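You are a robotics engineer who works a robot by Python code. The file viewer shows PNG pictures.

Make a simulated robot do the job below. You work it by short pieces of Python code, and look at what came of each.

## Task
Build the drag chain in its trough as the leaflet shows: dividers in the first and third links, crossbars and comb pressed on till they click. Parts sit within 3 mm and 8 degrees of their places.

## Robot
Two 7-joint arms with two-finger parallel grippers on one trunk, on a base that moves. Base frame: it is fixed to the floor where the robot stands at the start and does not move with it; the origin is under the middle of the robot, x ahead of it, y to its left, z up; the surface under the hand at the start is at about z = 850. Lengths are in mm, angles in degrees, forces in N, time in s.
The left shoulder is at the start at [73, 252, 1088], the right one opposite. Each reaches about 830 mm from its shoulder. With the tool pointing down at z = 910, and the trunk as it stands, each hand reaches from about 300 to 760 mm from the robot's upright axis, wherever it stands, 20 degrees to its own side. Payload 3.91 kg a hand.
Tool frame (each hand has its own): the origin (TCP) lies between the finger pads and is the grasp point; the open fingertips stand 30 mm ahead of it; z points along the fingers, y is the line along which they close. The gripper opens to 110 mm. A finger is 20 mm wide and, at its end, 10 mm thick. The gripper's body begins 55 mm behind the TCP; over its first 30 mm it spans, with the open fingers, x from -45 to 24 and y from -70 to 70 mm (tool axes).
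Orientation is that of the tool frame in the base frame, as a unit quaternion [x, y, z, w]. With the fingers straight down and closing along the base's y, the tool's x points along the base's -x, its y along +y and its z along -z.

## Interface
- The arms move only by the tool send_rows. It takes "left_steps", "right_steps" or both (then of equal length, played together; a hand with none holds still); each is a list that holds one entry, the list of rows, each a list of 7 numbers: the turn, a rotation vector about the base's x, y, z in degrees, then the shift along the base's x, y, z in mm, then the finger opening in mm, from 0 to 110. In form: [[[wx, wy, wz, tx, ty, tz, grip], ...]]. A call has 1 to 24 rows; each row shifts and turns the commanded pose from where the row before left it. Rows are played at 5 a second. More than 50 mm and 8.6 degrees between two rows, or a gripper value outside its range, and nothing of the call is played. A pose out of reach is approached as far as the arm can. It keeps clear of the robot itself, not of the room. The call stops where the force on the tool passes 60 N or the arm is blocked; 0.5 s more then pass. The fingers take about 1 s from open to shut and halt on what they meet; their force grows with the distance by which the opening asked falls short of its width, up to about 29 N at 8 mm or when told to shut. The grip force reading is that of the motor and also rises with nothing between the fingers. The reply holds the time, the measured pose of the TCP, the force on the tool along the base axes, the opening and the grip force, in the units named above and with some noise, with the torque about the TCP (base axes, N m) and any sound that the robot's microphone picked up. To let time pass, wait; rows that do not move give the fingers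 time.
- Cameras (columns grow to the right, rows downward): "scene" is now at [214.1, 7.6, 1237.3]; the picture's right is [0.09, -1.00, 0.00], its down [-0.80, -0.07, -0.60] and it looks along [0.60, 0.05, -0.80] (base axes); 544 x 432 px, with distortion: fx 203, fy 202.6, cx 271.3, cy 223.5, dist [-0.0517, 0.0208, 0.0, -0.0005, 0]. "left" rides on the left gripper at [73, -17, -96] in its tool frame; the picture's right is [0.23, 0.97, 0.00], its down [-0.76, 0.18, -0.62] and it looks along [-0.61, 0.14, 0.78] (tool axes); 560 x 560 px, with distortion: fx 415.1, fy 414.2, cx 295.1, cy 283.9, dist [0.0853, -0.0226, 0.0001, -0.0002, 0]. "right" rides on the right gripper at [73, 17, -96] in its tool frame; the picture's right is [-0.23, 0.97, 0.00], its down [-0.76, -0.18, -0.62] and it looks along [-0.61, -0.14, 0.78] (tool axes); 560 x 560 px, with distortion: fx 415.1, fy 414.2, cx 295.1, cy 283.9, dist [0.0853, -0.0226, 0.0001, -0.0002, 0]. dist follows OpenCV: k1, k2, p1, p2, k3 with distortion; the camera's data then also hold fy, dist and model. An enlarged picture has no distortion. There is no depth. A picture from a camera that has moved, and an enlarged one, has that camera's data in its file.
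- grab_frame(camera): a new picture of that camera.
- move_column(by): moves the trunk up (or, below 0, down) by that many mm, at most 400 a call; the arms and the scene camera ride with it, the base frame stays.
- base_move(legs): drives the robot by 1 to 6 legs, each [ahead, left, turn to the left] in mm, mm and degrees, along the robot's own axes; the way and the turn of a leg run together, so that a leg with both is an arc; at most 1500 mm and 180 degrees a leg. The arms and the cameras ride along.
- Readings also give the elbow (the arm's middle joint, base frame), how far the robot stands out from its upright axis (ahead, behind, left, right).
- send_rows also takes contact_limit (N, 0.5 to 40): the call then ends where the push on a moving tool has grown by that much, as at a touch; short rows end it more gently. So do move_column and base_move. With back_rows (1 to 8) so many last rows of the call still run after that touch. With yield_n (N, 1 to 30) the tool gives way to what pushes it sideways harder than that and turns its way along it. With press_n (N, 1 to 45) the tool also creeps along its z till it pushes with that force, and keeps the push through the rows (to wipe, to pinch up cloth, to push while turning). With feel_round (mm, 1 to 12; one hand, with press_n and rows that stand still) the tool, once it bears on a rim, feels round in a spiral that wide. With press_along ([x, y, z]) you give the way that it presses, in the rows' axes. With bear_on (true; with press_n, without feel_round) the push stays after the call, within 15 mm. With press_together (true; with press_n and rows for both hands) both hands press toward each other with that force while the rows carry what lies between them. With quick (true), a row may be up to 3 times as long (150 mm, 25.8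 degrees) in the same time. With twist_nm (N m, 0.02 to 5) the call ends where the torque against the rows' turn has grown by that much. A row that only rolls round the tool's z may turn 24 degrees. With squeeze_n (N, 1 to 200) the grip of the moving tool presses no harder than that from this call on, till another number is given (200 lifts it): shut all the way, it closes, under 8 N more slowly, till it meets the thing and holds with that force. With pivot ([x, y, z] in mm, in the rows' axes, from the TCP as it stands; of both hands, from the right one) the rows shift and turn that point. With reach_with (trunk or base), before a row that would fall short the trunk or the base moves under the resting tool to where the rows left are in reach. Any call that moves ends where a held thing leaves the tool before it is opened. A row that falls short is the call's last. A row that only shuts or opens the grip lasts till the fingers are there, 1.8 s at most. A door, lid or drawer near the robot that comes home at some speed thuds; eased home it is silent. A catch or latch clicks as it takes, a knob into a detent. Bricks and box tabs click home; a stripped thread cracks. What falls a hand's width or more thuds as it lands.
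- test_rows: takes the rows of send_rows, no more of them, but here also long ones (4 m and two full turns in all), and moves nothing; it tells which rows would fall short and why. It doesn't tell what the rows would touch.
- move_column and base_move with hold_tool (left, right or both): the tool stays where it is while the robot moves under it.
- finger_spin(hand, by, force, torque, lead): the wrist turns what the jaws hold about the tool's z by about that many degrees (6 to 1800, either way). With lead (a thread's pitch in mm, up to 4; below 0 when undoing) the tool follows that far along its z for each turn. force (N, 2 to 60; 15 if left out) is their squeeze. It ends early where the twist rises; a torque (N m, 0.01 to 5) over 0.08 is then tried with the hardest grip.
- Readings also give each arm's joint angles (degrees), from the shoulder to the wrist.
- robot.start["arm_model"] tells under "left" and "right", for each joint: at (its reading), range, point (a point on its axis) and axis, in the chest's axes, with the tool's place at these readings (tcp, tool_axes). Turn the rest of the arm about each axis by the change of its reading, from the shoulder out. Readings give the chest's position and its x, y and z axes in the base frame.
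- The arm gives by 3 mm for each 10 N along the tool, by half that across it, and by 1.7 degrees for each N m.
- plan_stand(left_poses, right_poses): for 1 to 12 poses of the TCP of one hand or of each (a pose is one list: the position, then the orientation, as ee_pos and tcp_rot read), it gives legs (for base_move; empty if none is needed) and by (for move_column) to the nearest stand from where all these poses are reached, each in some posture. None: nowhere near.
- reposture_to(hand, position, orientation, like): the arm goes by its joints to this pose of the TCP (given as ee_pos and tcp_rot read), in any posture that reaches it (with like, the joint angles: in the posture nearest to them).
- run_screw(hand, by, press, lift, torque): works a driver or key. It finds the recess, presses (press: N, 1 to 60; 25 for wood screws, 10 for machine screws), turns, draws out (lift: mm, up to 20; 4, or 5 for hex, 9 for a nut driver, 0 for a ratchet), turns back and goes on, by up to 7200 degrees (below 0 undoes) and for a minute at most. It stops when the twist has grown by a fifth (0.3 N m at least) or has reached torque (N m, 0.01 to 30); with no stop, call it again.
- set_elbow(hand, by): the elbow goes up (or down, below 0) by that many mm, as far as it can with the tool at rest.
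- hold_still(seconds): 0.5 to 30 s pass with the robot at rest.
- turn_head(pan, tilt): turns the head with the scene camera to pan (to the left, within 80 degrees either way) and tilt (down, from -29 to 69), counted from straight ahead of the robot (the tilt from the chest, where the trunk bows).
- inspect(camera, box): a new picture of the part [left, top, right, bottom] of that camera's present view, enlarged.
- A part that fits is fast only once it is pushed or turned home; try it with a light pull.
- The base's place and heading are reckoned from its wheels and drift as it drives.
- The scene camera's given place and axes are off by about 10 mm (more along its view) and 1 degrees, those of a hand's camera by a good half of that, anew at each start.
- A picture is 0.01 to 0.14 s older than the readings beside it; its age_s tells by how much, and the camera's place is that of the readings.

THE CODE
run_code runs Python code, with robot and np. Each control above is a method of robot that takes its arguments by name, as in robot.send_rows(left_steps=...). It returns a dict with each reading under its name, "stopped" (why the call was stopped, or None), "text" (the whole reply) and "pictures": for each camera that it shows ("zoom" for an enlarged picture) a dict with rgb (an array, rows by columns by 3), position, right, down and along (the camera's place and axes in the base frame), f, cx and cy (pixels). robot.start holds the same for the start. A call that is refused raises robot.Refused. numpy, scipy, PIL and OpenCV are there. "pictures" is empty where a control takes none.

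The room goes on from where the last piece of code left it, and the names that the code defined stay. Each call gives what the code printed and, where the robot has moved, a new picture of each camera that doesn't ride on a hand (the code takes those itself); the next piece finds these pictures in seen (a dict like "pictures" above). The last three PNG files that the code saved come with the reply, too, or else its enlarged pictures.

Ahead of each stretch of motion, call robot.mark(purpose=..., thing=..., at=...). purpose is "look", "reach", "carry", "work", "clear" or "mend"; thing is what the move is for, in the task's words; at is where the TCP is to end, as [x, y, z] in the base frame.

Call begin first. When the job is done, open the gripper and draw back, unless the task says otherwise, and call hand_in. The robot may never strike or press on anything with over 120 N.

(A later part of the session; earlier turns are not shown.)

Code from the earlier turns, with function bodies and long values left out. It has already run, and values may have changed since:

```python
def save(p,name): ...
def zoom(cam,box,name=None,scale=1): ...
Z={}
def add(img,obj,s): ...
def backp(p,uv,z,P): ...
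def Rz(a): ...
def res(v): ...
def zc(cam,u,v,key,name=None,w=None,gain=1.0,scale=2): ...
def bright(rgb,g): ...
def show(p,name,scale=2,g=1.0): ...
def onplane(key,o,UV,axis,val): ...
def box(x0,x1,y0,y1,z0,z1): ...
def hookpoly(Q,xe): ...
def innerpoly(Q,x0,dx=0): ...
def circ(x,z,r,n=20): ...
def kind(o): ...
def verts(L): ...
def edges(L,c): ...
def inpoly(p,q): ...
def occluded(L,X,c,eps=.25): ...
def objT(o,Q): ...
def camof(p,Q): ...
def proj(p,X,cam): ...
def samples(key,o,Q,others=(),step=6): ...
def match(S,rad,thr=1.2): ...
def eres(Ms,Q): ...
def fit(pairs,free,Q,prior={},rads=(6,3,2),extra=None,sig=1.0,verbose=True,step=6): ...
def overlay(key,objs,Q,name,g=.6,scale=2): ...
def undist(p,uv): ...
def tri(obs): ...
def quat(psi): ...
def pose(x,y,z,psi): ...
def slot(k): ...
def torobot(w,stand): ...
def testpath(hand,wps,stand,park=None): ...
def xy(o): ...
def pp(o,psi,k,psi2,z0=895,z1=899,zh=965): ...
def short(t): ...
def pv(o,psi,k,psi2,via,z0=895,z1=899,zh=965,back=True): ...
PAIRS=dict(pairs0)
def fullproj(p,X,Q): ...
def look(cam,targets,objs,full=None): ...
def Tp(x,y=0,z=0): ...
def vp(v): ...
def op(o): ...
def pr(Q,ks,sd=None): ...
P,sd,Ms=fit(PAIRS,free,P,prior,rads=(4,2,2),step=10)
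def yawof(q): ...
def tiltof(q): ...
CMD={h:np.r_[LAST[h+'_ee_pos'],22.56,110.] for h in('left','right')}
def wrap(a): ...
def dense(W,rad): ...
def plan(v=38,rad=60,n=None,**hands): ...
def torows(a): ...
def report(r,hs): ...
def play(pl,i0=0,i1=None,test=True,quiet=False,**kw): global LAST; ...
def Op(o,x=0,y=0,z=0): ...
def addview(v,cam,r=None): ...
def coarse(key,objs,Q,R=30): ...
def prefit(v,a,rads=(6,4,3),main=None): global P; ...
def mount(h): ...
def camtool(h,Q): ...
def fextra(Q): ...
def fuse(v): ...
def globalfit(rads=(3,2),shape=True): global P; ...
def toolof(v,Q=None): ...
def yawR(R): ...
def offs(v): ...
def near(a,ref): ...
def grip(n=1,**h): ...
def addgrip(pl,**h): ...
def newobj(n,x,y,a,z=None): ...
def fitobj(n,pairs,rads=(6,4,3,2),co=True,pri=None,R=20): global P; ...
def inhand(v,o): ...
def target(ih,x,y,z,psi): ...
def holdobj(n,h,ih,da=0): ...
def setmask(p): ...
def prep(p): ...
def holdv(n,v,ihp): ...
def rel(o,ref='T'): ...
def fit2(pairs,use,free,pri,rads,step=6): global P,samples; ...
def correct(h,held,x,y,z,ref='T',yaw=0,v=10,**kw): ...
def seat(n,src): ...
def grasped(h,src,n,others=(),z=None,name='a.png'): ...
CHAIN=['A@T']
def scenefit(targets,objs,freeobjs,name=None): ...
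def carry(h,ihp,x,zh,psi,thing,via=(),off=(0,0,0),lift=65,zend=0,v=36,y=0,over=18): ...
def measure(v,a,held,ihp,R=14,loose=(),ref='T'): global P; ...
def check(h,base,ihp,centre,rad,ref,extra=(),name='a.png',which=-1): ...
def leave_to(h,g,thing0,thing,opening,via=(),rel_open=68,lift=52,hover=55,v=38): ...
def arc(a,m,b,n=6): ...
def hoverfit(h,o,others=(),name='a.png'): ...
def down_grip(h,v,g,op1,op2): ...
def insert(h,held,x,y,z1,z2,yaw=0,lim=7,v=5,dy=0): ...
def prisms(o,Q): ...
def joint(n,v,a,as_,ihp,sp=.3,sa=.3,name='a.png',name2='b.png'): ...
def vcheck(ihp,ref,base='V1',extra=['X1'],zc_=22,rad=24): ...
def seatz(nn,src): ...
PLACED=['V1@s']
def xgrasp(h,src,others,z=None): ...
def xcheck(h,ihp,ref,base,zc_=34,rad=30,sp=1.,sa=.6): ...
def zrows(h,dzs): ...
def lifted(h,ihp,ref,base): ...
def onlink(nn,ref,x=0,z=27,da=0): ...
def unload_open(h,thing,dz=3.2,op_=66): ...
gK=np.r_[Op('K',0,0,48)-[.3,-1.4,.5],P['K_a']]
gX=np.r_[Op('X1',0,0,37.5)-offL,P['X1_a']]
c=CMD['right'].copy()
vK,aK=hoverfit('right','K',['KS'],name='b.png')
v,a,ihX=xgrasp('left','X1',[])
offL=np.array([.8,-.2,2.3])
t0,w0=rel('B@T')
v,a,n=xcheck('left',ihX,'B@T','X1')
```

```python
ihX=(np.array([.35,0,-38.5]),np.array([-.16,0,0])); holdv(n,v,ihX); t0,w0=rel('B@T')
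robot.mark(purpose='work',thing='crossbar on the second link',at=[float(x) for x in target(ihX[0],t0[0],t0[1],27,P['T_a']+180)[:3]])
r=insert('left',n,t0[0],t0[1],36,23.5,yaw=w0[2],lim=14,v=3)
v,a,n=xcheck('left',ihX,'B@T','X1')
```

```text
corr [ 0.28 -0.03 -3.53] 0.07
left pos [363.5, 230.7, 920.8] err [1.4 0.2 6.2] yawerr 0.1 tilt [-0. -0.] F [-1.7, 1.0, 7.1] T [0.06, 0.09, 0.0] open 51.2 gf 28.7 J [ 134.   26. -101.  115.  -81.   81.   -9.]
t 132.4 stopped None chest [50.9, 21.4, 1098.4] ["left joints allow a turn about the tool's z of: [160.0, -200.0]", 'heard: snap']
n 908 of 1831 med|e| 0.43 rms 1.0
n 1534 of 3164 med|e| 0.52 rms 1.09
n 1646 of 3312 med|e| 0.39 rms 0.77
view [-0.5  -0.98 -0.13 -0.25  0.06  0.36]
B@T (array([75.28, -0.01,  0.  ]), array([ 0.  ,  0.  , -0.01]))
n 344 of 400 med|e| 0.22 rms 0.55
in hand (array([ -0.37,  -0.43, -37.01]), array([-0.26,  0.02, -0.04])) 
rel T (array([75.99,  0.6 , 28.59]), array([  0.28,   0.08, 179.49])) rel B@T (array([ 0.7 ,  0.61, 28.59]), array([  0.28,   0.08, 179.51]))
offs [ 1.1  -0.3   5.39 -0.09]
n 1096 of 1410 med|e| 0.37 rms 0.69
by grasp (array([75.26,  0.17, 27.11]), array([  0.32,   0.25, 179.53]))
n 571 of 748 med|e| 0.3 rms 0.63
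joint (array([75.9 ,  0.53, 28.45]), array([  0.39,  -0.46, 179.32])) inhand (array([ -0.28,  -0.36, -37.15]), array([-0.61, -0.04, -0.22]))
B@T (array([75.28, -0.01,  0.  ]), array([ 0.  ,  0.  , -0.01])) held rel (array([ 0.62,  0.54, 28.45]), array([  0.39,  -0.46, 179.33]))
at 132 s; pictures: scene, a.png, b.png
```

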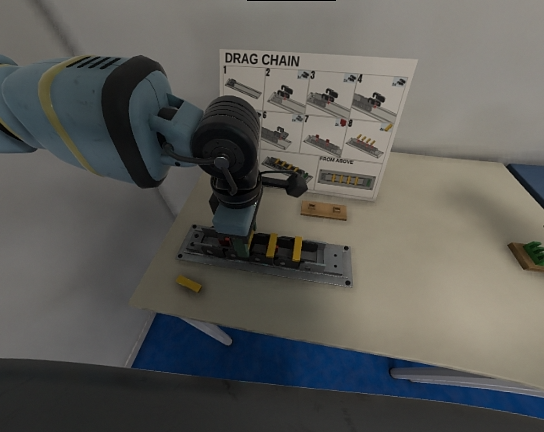

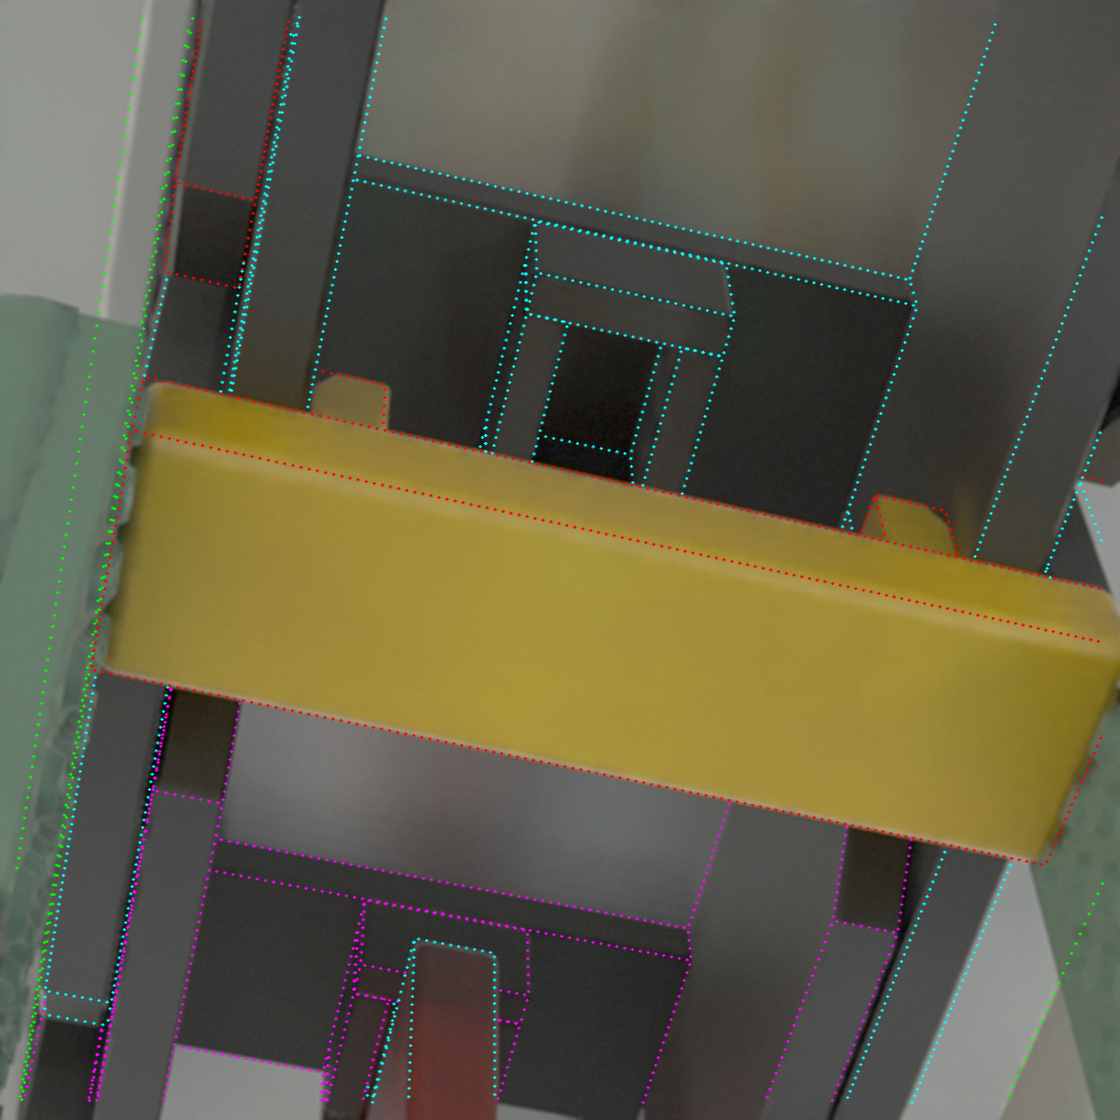

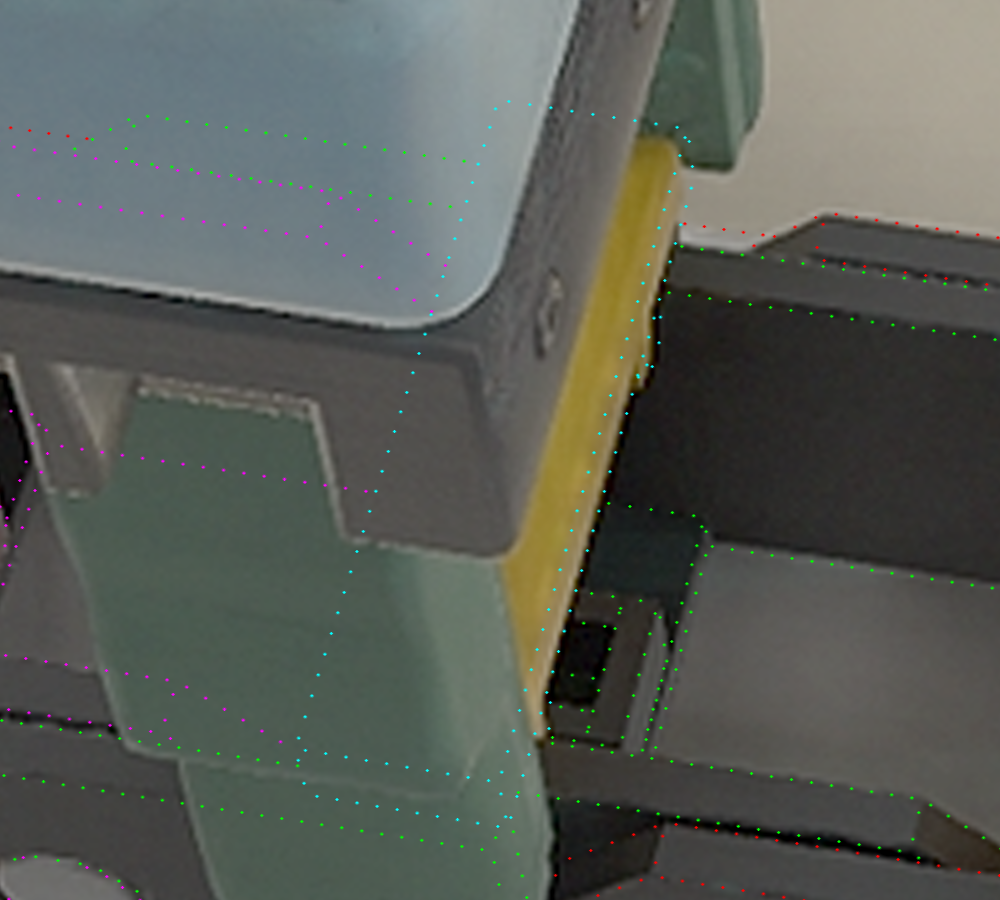

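```python
onlink('X1@s','B@T')
r=unload_open('left','crossbar on the second link',dz=2.8)
gX=np.r_[Op('X4',0,0,37.8)-offL,P['X4_a']]; c=CMD['left'].copy()
W=[c[:4]+[0,0,28,0],gX+[0,0,48,0],gX-[0,0,1,0],gX+[0,0,58,0],np.r_[Tp(25,0,92),107.5],np.r_[Tp(25,0,60),107.5]]
d=np.diff(np.array([c[:4]]+W),axis=0); t=robot.test_rows(left_steps=[[[0,0,float(x[3]),*map(float,x[:3]),66] for x in d]])['text']; print(t)
assert 'every' in t
robot.mark(purpose='reach',thing='crossbar for the first link',at=[float(x) for x in gX[:3]])
r=play(plan(v=30,rad=20,left=[c+[0,0,28,0,0],np.r_[gX+[0,0,48,0],66]]))
v,a=hoverfit('left','X4',['T']+CHAIN+PLACED)
vs,as_=scenefit([(Tp(100,0,20),50),(Tp(220),70)],['T']+CHAIN+PLACED,CHAIN[1:]+PLACED[1:],'b.png')
```

```text
left pos [363.5, 230.5, 920.8] err [1.4 0.  3.4] yawerr 0.1 tilt [-0. -0.] F [0.9, -0.6, 0.4] T [0.02, 0.0, -0.01] open 66.2 gf 0.2 J [ 134.   26. -101.  115.  -81.   81.   -9.]
t 133.1 stopped None chest [51.3, 21.4, 1098.3] ["left joints allow a turn about the tool's z of: [160.0, -200.0]"]
every row is in reach
left pos [245.5, 292.2, 938.0] err [ 1.6 -0.5  3.8] yawerr 0.31 tilt [-0.01  0.34] F [0.2, 0.4, -0.1] T [0.01, 0.03, 0.02] open 66.2 gf 0.1 J [ 144.   47. -106.  139.  -78.   79.   70.]
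t 136.0 stopped None chest [51.3, 21.5, 1098.1] ["left joints allow a turn about the tool's z of: [240.0, -110.0]"]
n 147 of 149 med|e| 0.22 rms 0.39
n 423 of 435 med|e| 0.37 rms 0.62
n 413 of 435 med|e| 0.34 rms 0.54
view [ 0.25 -0.32 -0.05  0.03 -0.04  0.04]
offs [ 1.55 -0.27  3.2   0.27]
n 2369 of 2855 med|e| 0.3 rms 0.77
n 2471 of 2858 med|e| 0.21 rms 0.57
B@T (array([75.24,  0.35,  0.  ]), array([ 0.  ,  0.  , -0.03]))
D@T (array([124.94,  -0.21,   0.  ]), array([ 0.  ,  0.  , -0.25]))
C@T (array([174.59,  -0.28,   0.  ]), array([ 0.  ,  0.  , -0.38]))
E@T (array([224.45,  -0.51,   0.  ]), array([ 0.  ,  0.  , -0.19]))
V2@s (array([125.19,   0.04,  -3.84]), array([ 0.16,  0.19, -0.52]))
X2@s (array([124.86,  -0.17,  27.01]), array([ 0.03, -0.12, -0.28]))
X3@s (array([174.37,  -0.35,  27.31]), array([ 0.03, -0.16, -0.35]))
X1@s (array([75.28,  0.19, 27.21]), array([-0.21,  0.07, -0.23]))
at 136 s; pictures: scene, a.png, b.png
```

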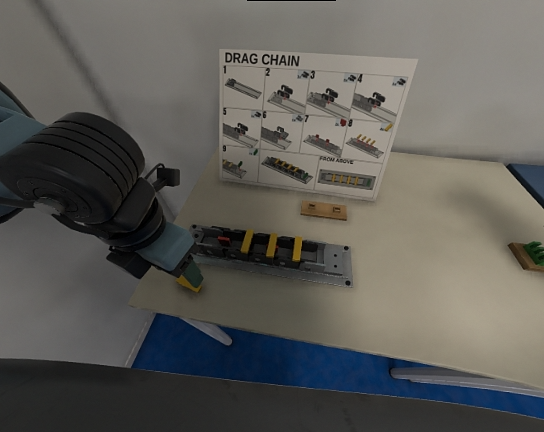

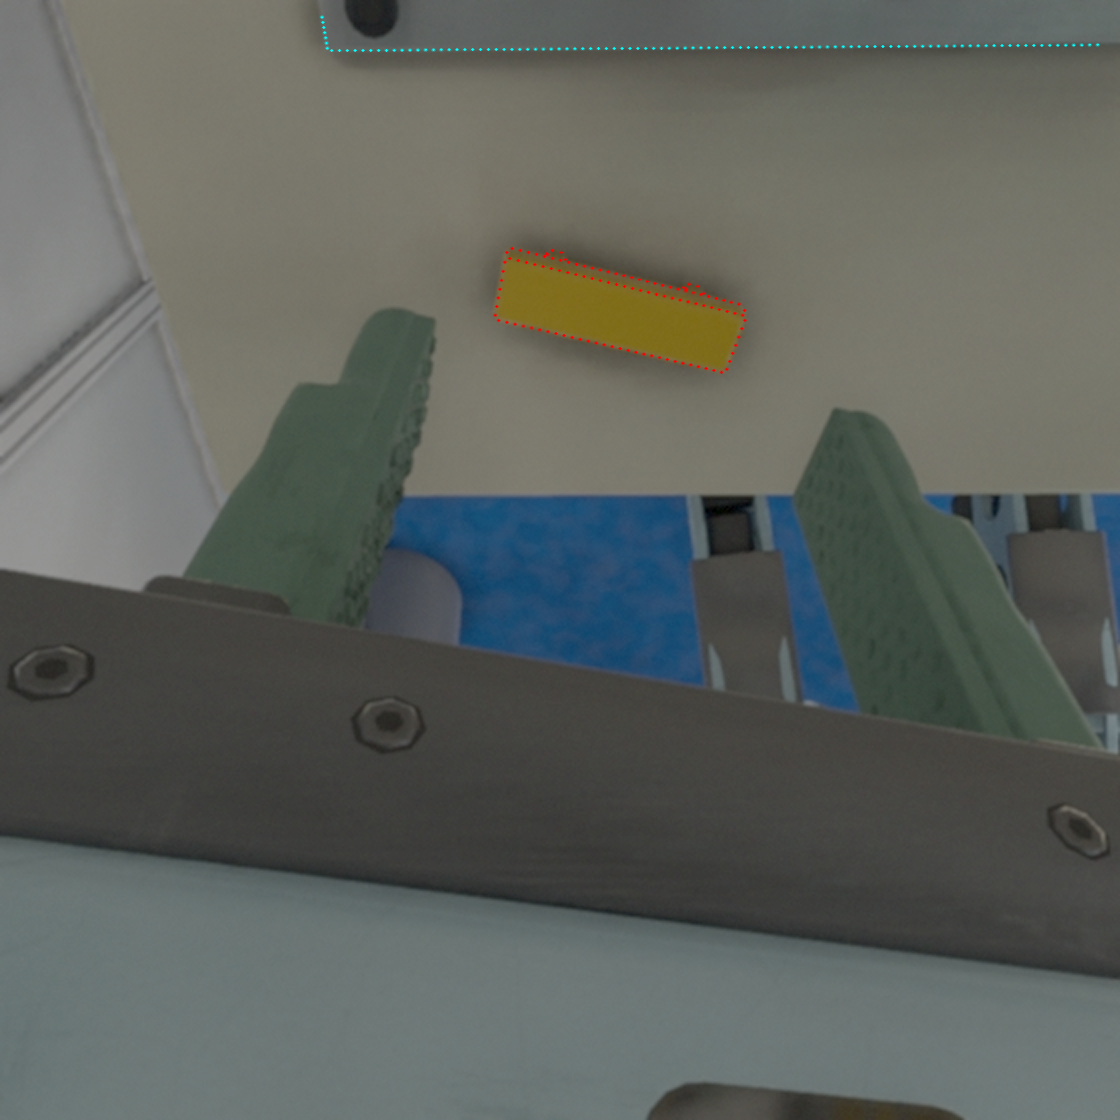

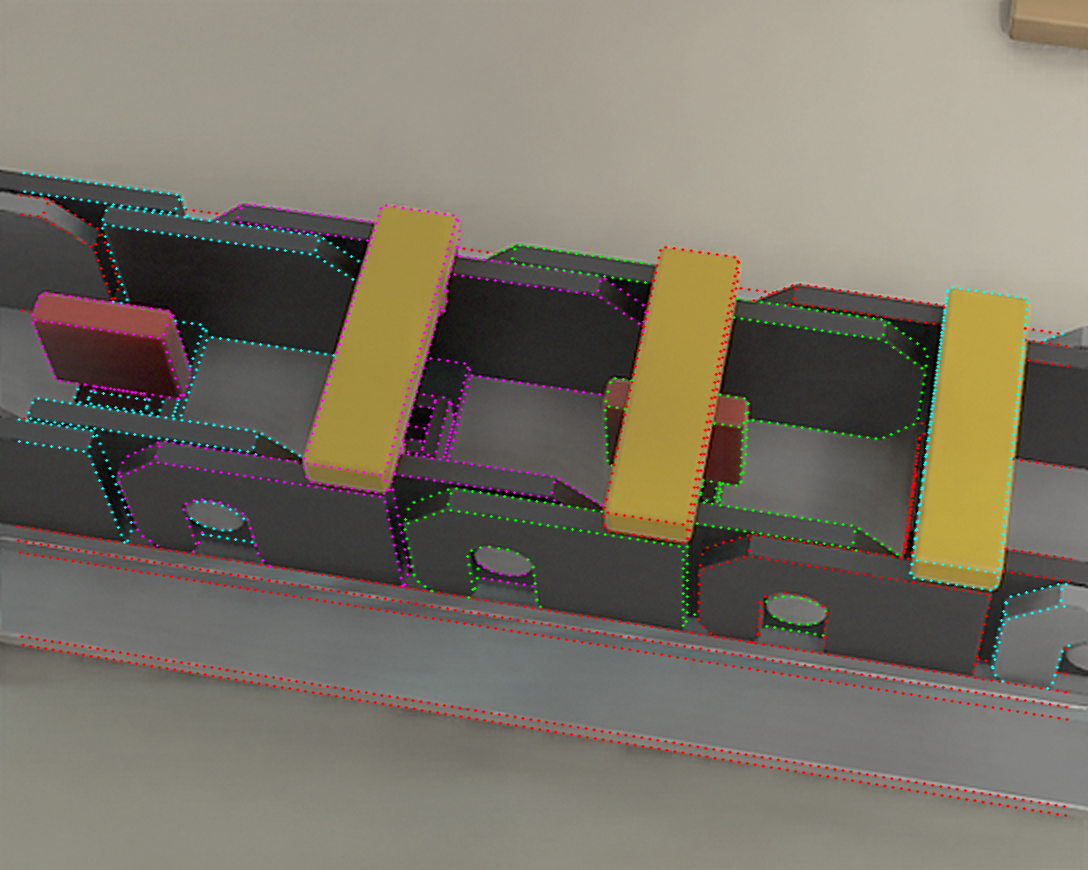

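```python
r=down_grip('left',v,np.r_[Op('X4',0,0,38.2),P['X4_a']],64,44)
v,a,ihX=xgrasp('left','X4',[])
assert 50<r['left_opening']<53 and abs(ihX[0][2]+38.3)<1.8 and np.abs(ihX[1]).max()<2
offL=np.array([1.1,-.2,2.4])
t0,w0=rel('A@T')
r=carry('left',ihX,t0[0],39.5,P['T_a']+180+w0[2]-.1,'crossbar for the first link',off=offL,y=t0[1],lift=58,zend=27,over=16,v=30)
v,a,n=xcheck('left',ihX,'A@T','X4',rad=34); print(P[n+'_a']-180-P['T_a'])
```

```text
left pos [244.1, 291.9, 888.4] err [ 1.  -0.8  2.7] yawerr 0.01 tilt [0.11 0.12] F [-1.0, 0.0, 0.3] T [0.02, -0.01, 0.01] open 51.3 gf 20.3 J [ 138.   47. -110.  140.  -88.   76.   72.]
t 137.9 stopped None chest [51.4, 21.4, 1098.1] ["left joints allow a turn about the tool's z of: [240.0, -100.0]"]
n 88 of 96 med|e| 0.23 rms 0.5
X4@1_x=243.81(0.31) X4@1_y=292.29(0.23) X4@1_a=183.42(0.27) X4@1_z=850.85(0.60) X4@1_rx=0.02(0.30) X4@1_ry=-0.09(0.29)
n 344 of 398 med|e| 0.22 rms 0.5
X4@1_x=243.64(0.09) X4@1_y=292.18(0.06) X4@1_a=183.57(0.14) X4@1_z=850.84(0.14) X4@1_rx=0.16(0.25) X4@1_ry=-0.28(0.21)
offs [ 1.01 -0.6   3.1   0.01] inhand (array([  0.45,  -0.04, -37.98]), array([ 0.23, -0.22,  0.36]))
rows 13
left pos [348.6, 276.1, 932.2] err [ 1.8 -2.4  2.8] yawerr 0.14 tilt [-0.04 -0.25] F [0.6, 0.2, -0.6] T [0.0, -0.02, 0.02] open 51.1 gf 29.1 J [ 136.   35. -100.  118.  -80.   83.  -13.]
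t 141.0 stopped None chest [51.4, 21.4, 1097.7] ["left joints allow a turn about the tool's z of: [160.0, -200.0]"]
n 856 of 1200 med|e| 0.33 rms 0.76
n 1826 of 2520 med|e| 0.44 rms 0.99
n 1769 of 2528 med|e| 0.32 rms 0.71
view [-0.58  0.13  0.05 -0.22 -0.07  0.24]
A@T (array([25.01,  0.25,  0.  ]), array([ 0.  ,  0.  , -0.09]))
n 353 of 403 med|e| 0.29 rms 0.81
in hand (array([  0.39,  -0.03, -38.01]), array([0.75, 0.39, 0.59])) 
rel T (array([26.27,  0.53, 39.96]), array([   0.37,   -1.02, -179.66])) rel A@T (array([ 1.26,  0.28, 39.96]), array([   0.37,   -1.02, -179.57]))
offs [ 1.7  -1.61  2.89 -0.16]
n 1069 of 1286 med|e| 0.31 rms 0.67
by grasp (array([26.21,  0.53, 39.99]), array([  -0.58,   -0.2 , -179.89]))
n 631 of 760 med|e| 0.35 rms 0.78
joint (array([26.28,  0.59, 40.01]), array([   0.25,   -0.51, -179.82])) inhand (array([  0.38,  -0.1 , -37.96]), array([0.43, 0.31, 0.44]))
A@T (array([25.01,  0.25,  0.  ]), array([ 0.  ,  0.  , -0.09])) held rel (array([ 1.27,  0.35, 40.01]), array([   0.25,   -0.51, -179.73]))
0.1810419993430088
at 141 s; pictures: scene, a.png, b.png
```

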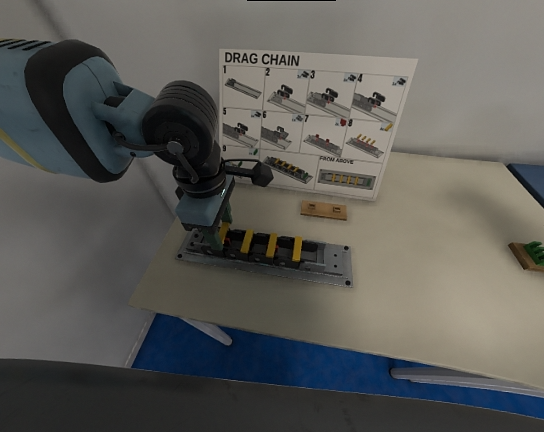

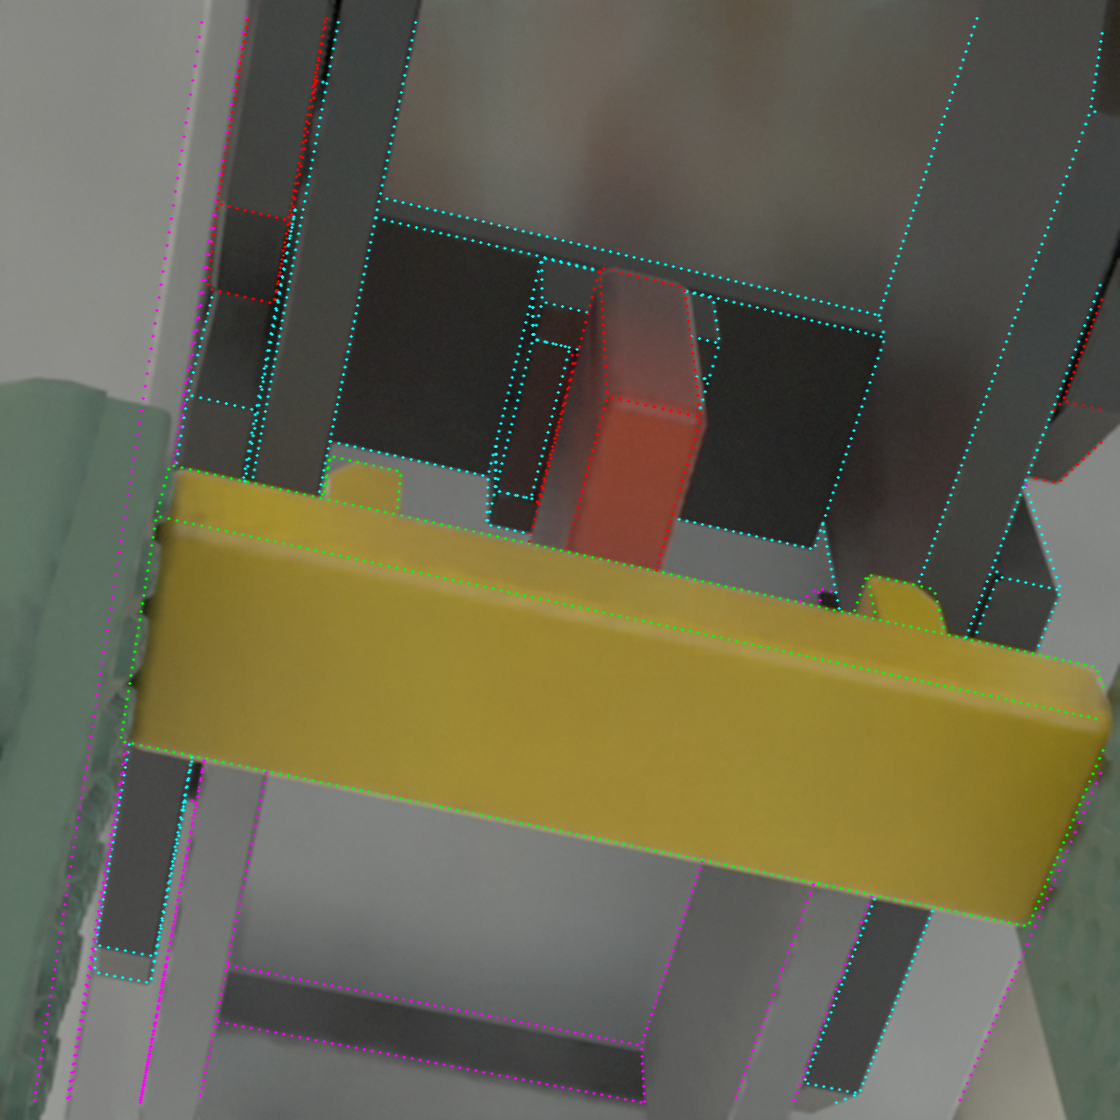

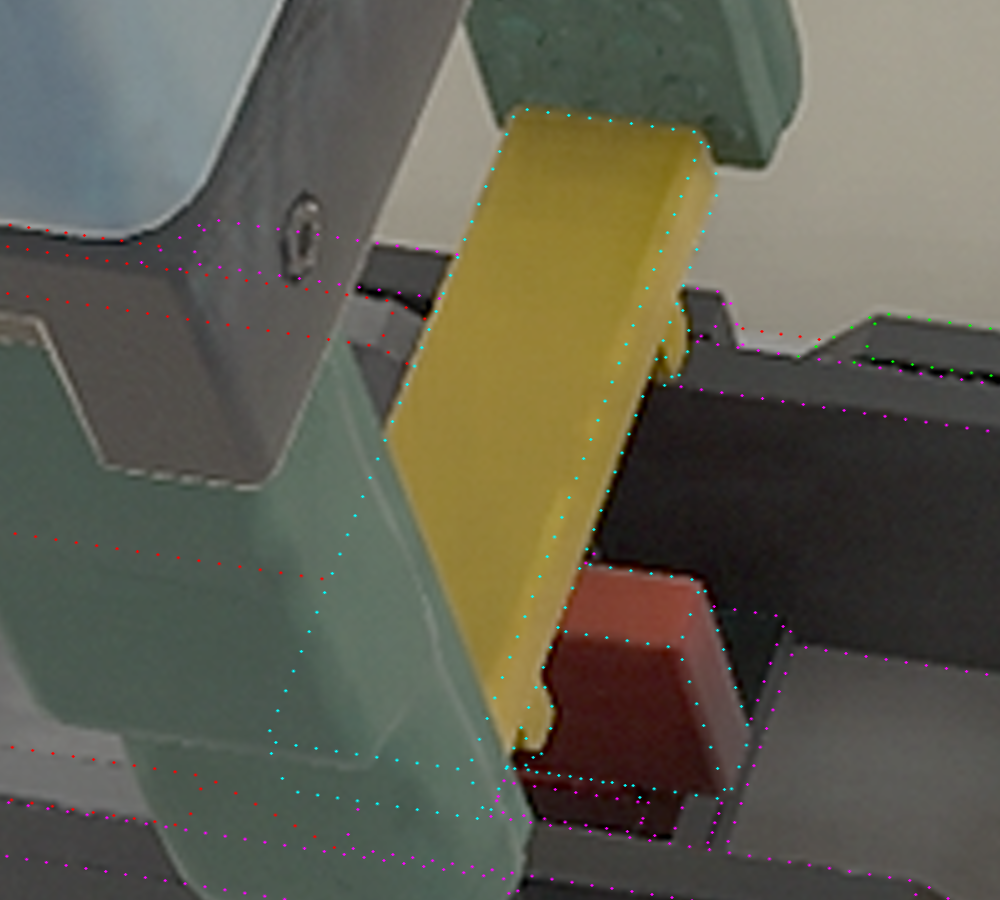

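```python
holdv(n,v,ihX); t0,w0=rel('A@T')
robot.mark(purpose='work',thing='crossbar on the first link',at=[float(x) for x in target(ihX[0],t0[0],t0[1],27,P['T_a']+180)[:3]])
r=insert('left',n,t0[0],t0[1],36,23.3,yaw=w0[2],lim=14,v=3)
v,a,n=xcheck('left',ihX,'A@T','X4',rad=34)
```

```text
corr [-0.63  1.06 -3.99] -0.19
left pos [347.9, 277.7, 919.6] err [ 1.7 -1.9  6.9] yawerr 0.18 tilt [-0.14 -0.18] F [0.1, -1.0, 6.6] T [-0.02, 0.06, 0.09] open 51.1 gf 28.5 J [ 135.   35. -102.  119.  -82.   81.  -14.]
t 142.7 stopped None chest [50.7, 20.9, 1098.5] ["left joints allow a turn about the tool's z of: [160.0, -200.0]", 'heard: snap']
n 634 of 1036 med|e| 0.4 rms 0.8
n 1439 of 2165 med|e| 0.53 rms 1.06
n 1412 of 2184 med|e| 0.35 rms 0.7
view [-0.74 -0.1  -0.08 -0.1  -0.06  0.2 ]
A@T (array([25.23,  0.35,  0.  ]), array([ 0.  ,  0.  , -0.13]))
n 327 of 383 med|e| 0.23 rms 0.68
in hand (array([  0.33,  -0.69, -36.36]), array([ 0.48, -3.75,  0.44])) 
rel T (array([25.15,  0.99, 28.53]), array([  -5.82,   -0.7 , -179.81])) rel A@T (array([-0.09,  0.64, 28.53]), array([  -5.81,   -0.71, -179.68]))
offs [ 1.8  -1.46  6.5  -0.06]
n 1004 of 1259 med|e| 0.36 rms 0.69
by grasp (array([25.02,  0.34, 26.91]), array([  -0.28,   -0.32, -179.99]))
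n 588 of 732 med|e| 0.4 rms 0.81
joint (array([25.15,  0.39, 27.11]), array([   0.23,   -0.98, -179.82])) inhand (array([  0.32,  -0.09, -37.78]), array([0.65, 0.1 , 0.53]))
A@T (array([25.23,  0.35,  0.  ]), array([ 0.  ,  0.  , -0.13])) held rel (array([-0.08,  0.04, 27.11]), array([   0.23,   -0.98, -179.69]))
at 143 s; pictures: scene, a.png, b.png
```

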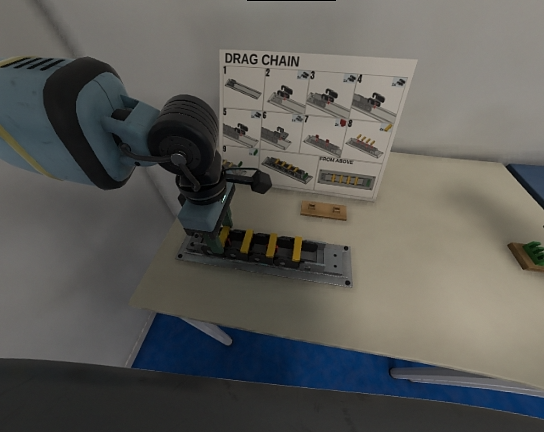

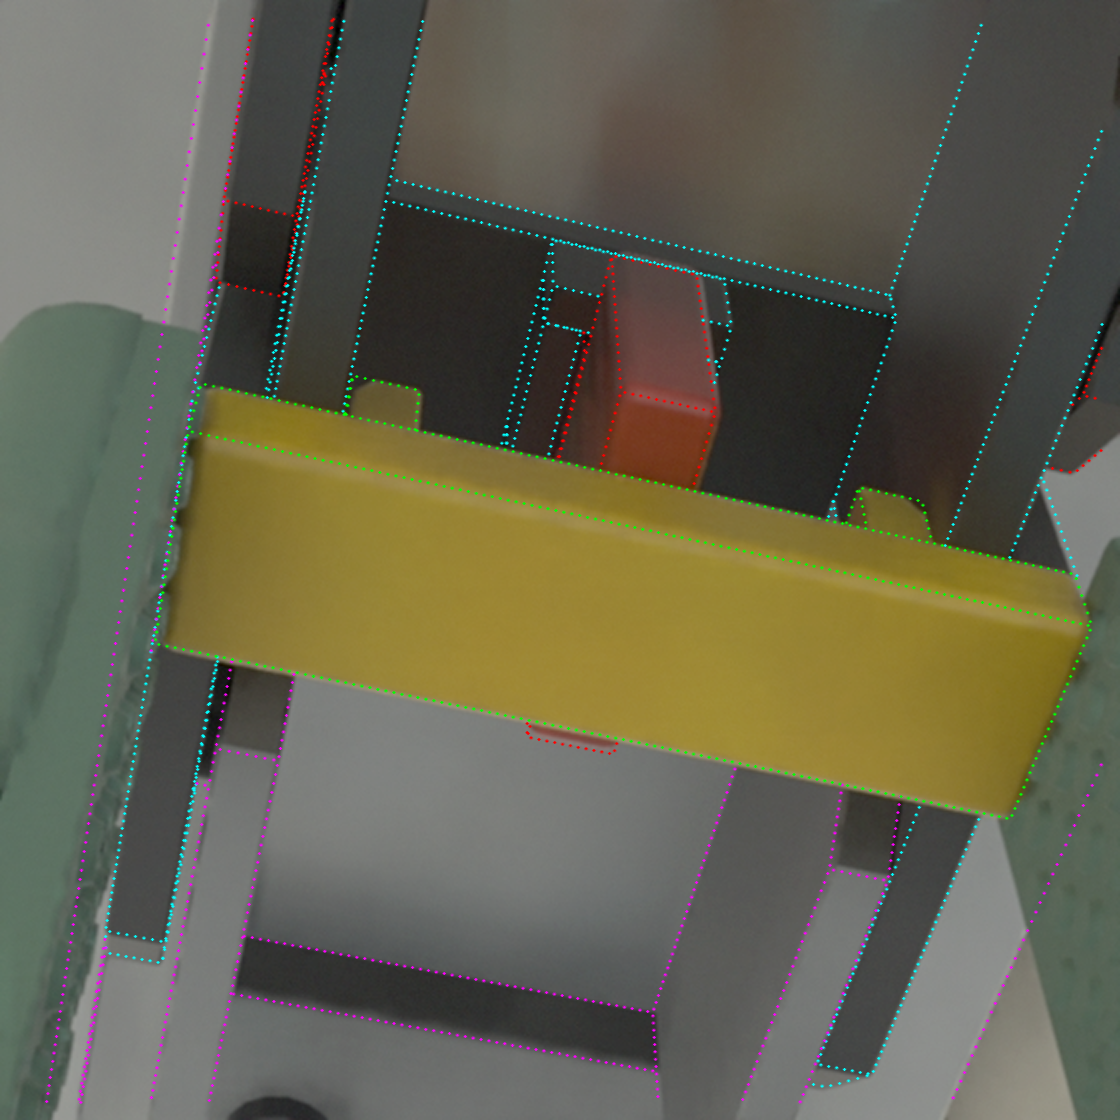

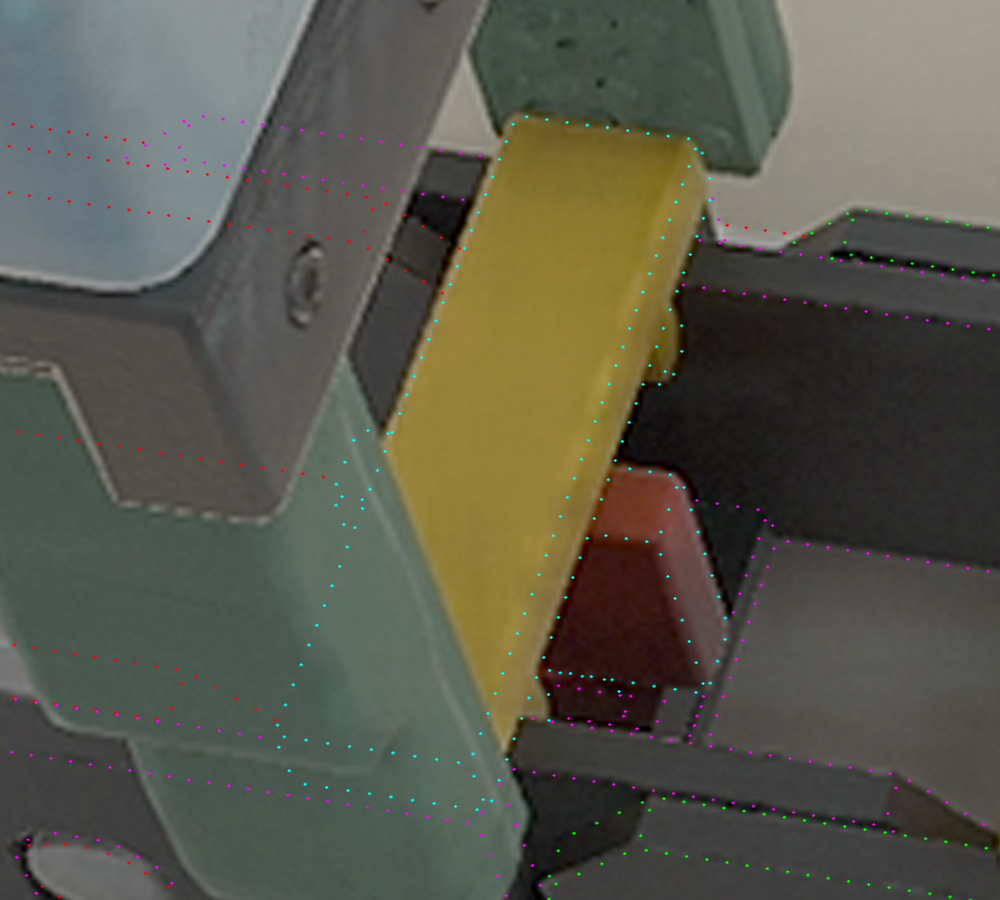

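```python
onlink('X4@s','A@T')
KP={k:[o for o in x if o in('K','KS')] for k,x in PAIRS.items() if 'K' in x}; KP.update(aK)
ks=['cw','cl','cz','ch','ctw','kw','kl','kz']
pri={k:(P[k],.5) for k in ks}; pri.update({k:(0,.7 if '_t' in k else .12) for k in vp(vK)}); pri['kz']=(12,.1)
fit2(KP,['K','KS'],ks+op('K')+op('KS')+vp(vK),pri,(4,3,2)); pr(P,ks+op('K')+op('KS')); print(offs(vK))
r=unload_open('left','crossbar on the first link',dz=2.8); c=CMD['left'].copy()
g=np.r_[Op('K',0,-.2,48),P['K_a']]-(offs(vK)+[0,-1.8,.6,0])/2
robot.mark(purpose='reach',thing='comb (right hand), while the left hand draws back',at=[float(x) for x in g[:3]])
r=play(plan(v=32,rad=25,left=[c+[0,0,40,0,0],np.r_[Tp(-90,30,160),c[3],80]],right=[np.r_[g+[0,0,25,0],58],np.r_[g,56]]))
r=play(grip(right=37))
newobj('K@1',P['K_x'],P['K_y'],P['K_a'],P['zt'])
v,a=look('right',['KS','all'],['K@1','KS']); fuse(v)
fit2(a,['KS'],vp(v),{k:(0,1 if '_t' in k else .12) for k in vp(v)},(7,4,3,2))
print('by stand',inhand(v,'K@1'))
pri={k:(P[k],.5) for k in op('K@1')}; pri['K@1_z']=(P['zt'],.15); pri['K@1_rx']=(0,.2); pri['K@1_ry']=(0,.2)
fit2(a,['K@1'],op('K@1'),pri,(5,3,2)); ihK=inhand(v,'K@1'); print(ihK,offs(v)); pr(P,op('K@1'))
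overlay(list(a)[0],['K@1','KS'],P,'a.png')
vs,as_=scenefit([(Tp(20,0,20),45),(Tp(120,0,20),45),(Tp(240),50)],['T']+CHAIN+PLACED,CHAIN+PLACED,'b.png')
```

```text
n 2232 of 2467 med|e| 0.35 rms 0.69
cw=5.60 cl=21.81 cz=22.32 ch=33.84 ctw=5.75 kw=19.90 kl=29.87 kz=12.14 K_x=614.45 K_y=-302.30 K_a=-72.47 KS_x=614.38 KS_y=-302.25 KS_a=-72.48
[-1.50719099 -1.72896676  0.82975291  0.03093668]
left pos [345.6, 279.4, 918.4] err [-0.6 -0.2  2.9] yawerr 0.18 tilt [-0.14 -0.18] F [-0.2, -0.4, -0.6] T [0.01, 0.0, 0.01] open 66.1 gf 0.1 J [ 134.   36. -102.  119.  -82.   81.  -14.]
t 143.4 stopped None chest [51.0, 21.3, 1098.4] ["left joints allow a turn about the tool's z of: [160.0, -200.0]"]
left pos [343.3, 395.8, 1018.5] err [ 1.7 -1.4  4.2] yawerr -0.14 tilt [-0.14 -0.18] F [-1.1, 0.3, -0.3] T [-0.02, -0.05, 0.02] open 79.4 gf 0.1 J [143.  50. -97. 111. -73.  94. -35.]
right pos [616.0, -301.5, 898.0] err [ 1.  -0.9 -0. ] yawerr -0.02 tilt [ 0.09 -0.07] F [-0.1, -0.7, 0.2] T [-0.01, 0.01, -0.04] open 57.3 gf 0.1 J [ 132.   82. -103.   99.  -89.   88.  -68.]
t 145.5 stopped None chest [51.0, 21.1, 1098.7] ["left joints allow a turn about the tool's z of: [140.0, -210.0]", "right joints allow a turn about the tool's z of: [240.0, -100.0]"]
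right pos [616.0, -301.4, 897.9] err [ 1.  -0.8 -0.1] yawerr -0.02 tilt [ 0.09 -0.07] F [-0.3, -0.1, 0.1] T [0.02, 0.01, 0.03] open 43.4 gf 22.6 J [ 132.   82. -103.   99.  -89.   88.  -68.]
t 146.2 stopped None chest [51.0, 21.2, 1098.7] ["right joints allow a turn about the tool's z of: [240.0, -100.0]"]
n 294 of 405 med|e| 0.58 rms 0.95
by stand (array([  1.  ,  -0.36, -48.76]), array([ 0.04, -0.07, -0.18]))
n 377 of 680 med|e| 0.37 rms 0.67
(array([  0.8 ,   0.15, -48.59]), array([-0.07, -0.01, -0.04])) [-0.4688872  -0.68925952  1.47790928  0.19614801]
K@1_x=614.88 K@1_y=-301.96 K@1_a=-72.33 K@1_z=850.89 K@1_rx=-0.11 K@1_ry=0.06
n 3672 of 4172 med|e| 0.35 rms 0.9
n 3750 of 4173 med|e| 0.23 rms 0.58
A@T (array([24.72,  0.48,  0.  ]), array([ 0.  ,  0.  , -0.12]))
B@T (array([74.81,  0.38,  0.  ]), array([ 0.  ,  0.  , -0.14]))
D@T (array([125.08,  -0.23,   0.  ]), array([ 0.  ,  0.  , -0.21]))
C@T (array([174.71,  -0.31,   0.  ]), array([ 0.  ,  0.  , -0.36]))
E@T (array([224.5 ,  -0.54,   0.  ]), array([ 0.  ,  0.  , -0.15]))
V1@s (array([24.31,  0.49, -3.76]), array([0.1 , 0.12, 0.07]))
V2@s (array([125.25,   0.04,  -3.82]), array([ 0.17,  0.2 , -0.54]))
X2@s (array([124.98,  -0.16,  26.97]), array([-0.01, -0.13, -0.2 ]))
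X3@s (array([174.55,  -0.43,  27.42]), array([ 0.01, -0.18, -0.35]))
X1@s (array([74.94,  0.09, 27.49]), array([-0.24,  0.09, -0.37]))
X4@s (array([24.65,  0.34, 27.26]), array([-0.16,  0.43, -0.01]))
at 146 s; pictures: scene, a.png, b.png
```

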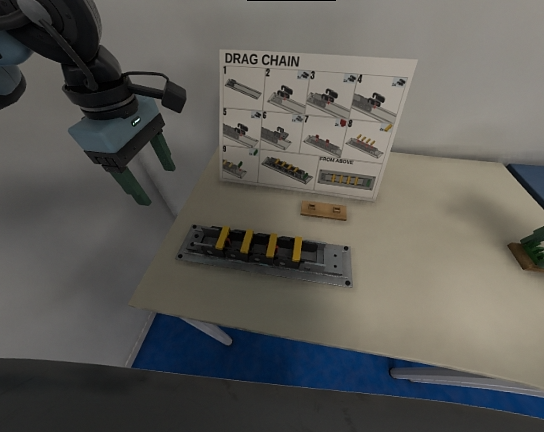

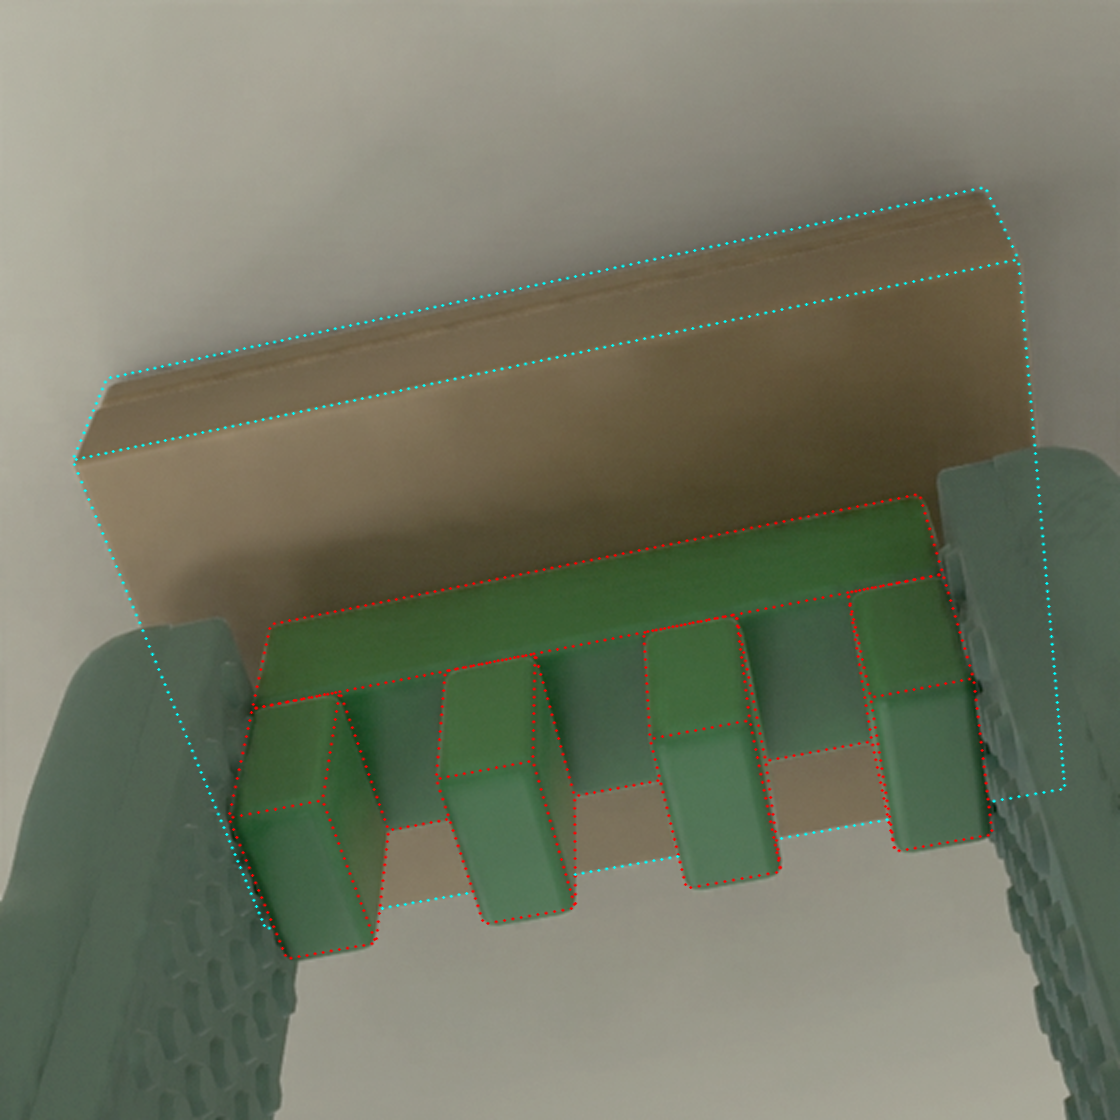

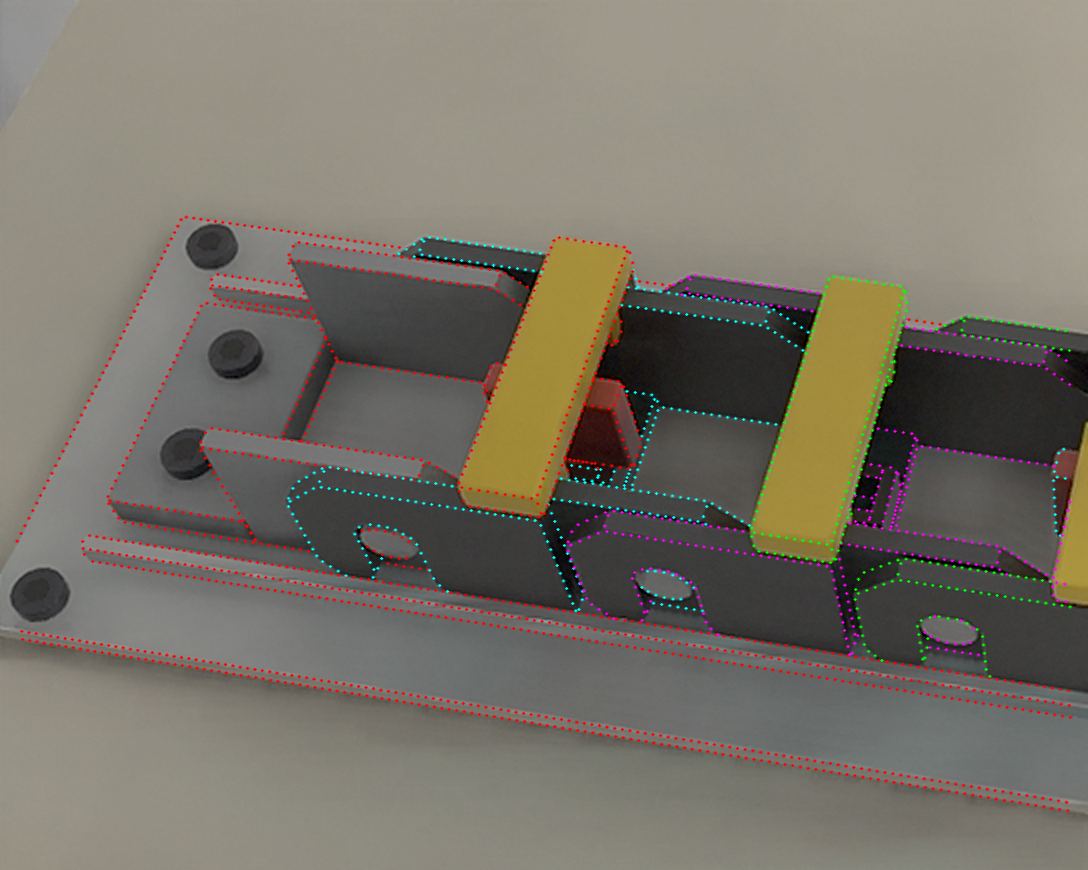

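```python
offR=np.array([.5,-2.0,1.0])
tK=objT('T',P)[0].T@(Op('E@T',P['xhole'])-Tp(0)); w0=rel('E@T')[1]; print(tK)
r=carry('right',ihK,tK[0],14.5,P['T_a']+w0[2],'comb',off=offR,y=tK[1],lift=42,zend=0,over=22,v=34)
v,a,n=xcheck('right',ihK,'E@T','K',zc_=22,rad=34,sp=.3,sa=.2)
show(Z[list(a)[0]],'c.png',2,.7)
```

```text
[253.44148502  -0.61798182   0.        ]
rows 16
right pos [415.2, 61.2, 918.3] err [ 0.3 -1.9  1.9] yawerr 0.13 tilt [ 0.09 -0.07] F [-0.6, -0.1, -0.3] T [-0.02, 0.01, -0.02] open 43.4 gf 23.3 J [ 134.   32. -100.  121.  -82.   82.    2.]
t 149.9 stopped None chest [51.9, 21.4, 1098.5] ["right joints allow a turn about the tool's z of: [170.0, -170.0]"]
n 477 of 656 med|e| 0.61 rms 1.23
n 899 of 1319 med|e| 0.63 rms 1.07
n 867 of 1318 med|e| 0.46 rms 0.94
view [ 0.41 -0.42 -0.28 -0.22 -0.32 -0.07]
E@T (array([224.7,  -0.7,   0. ]), array([ 0. ,  0. , -0.2]))
n 478 of 698 med|e| 0.39 rms 0.68
in hand (array([  0.59,   0.08, -48.46]), array([-0.29,  0.84, -0.17])) 
rel T (array([252.74,  -0.97,  15.73]), array([-0.53,  0.8 , -0.34])) rel E@T (array([28.04, -0.17, 15.73]), array([-0.53,  0.8 , -0.14]))
offs [ 0.27 -1.52  2.1  -0.01]
n 588 of 758 med|e| 0.26 rms 0.73
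by grasp (array([252.95,  -0.9 ,  15.6 ]), array([-0.31, -0.05, -0.2 ]))
n 785 of 1334 med|e| 0.5 rms 0.76
joint (array([252.66,  -0.81,  16.2 ]), array([-0.36,  0.14, -0.27])) inhand (array([  0.51,   0.24, -47.98]), array([-0.12,  0.18, -0.11]))
E@T (array([224.7,  -0.7,   0. ]), array([ 0. ,  0. , -0.2])) held rel (array([27.96, -0.01, 16.2 ]), array([-0.36,  0.14, -0.07]))
at 150 s; pictures: scene, a.png, b.png, c.png
```

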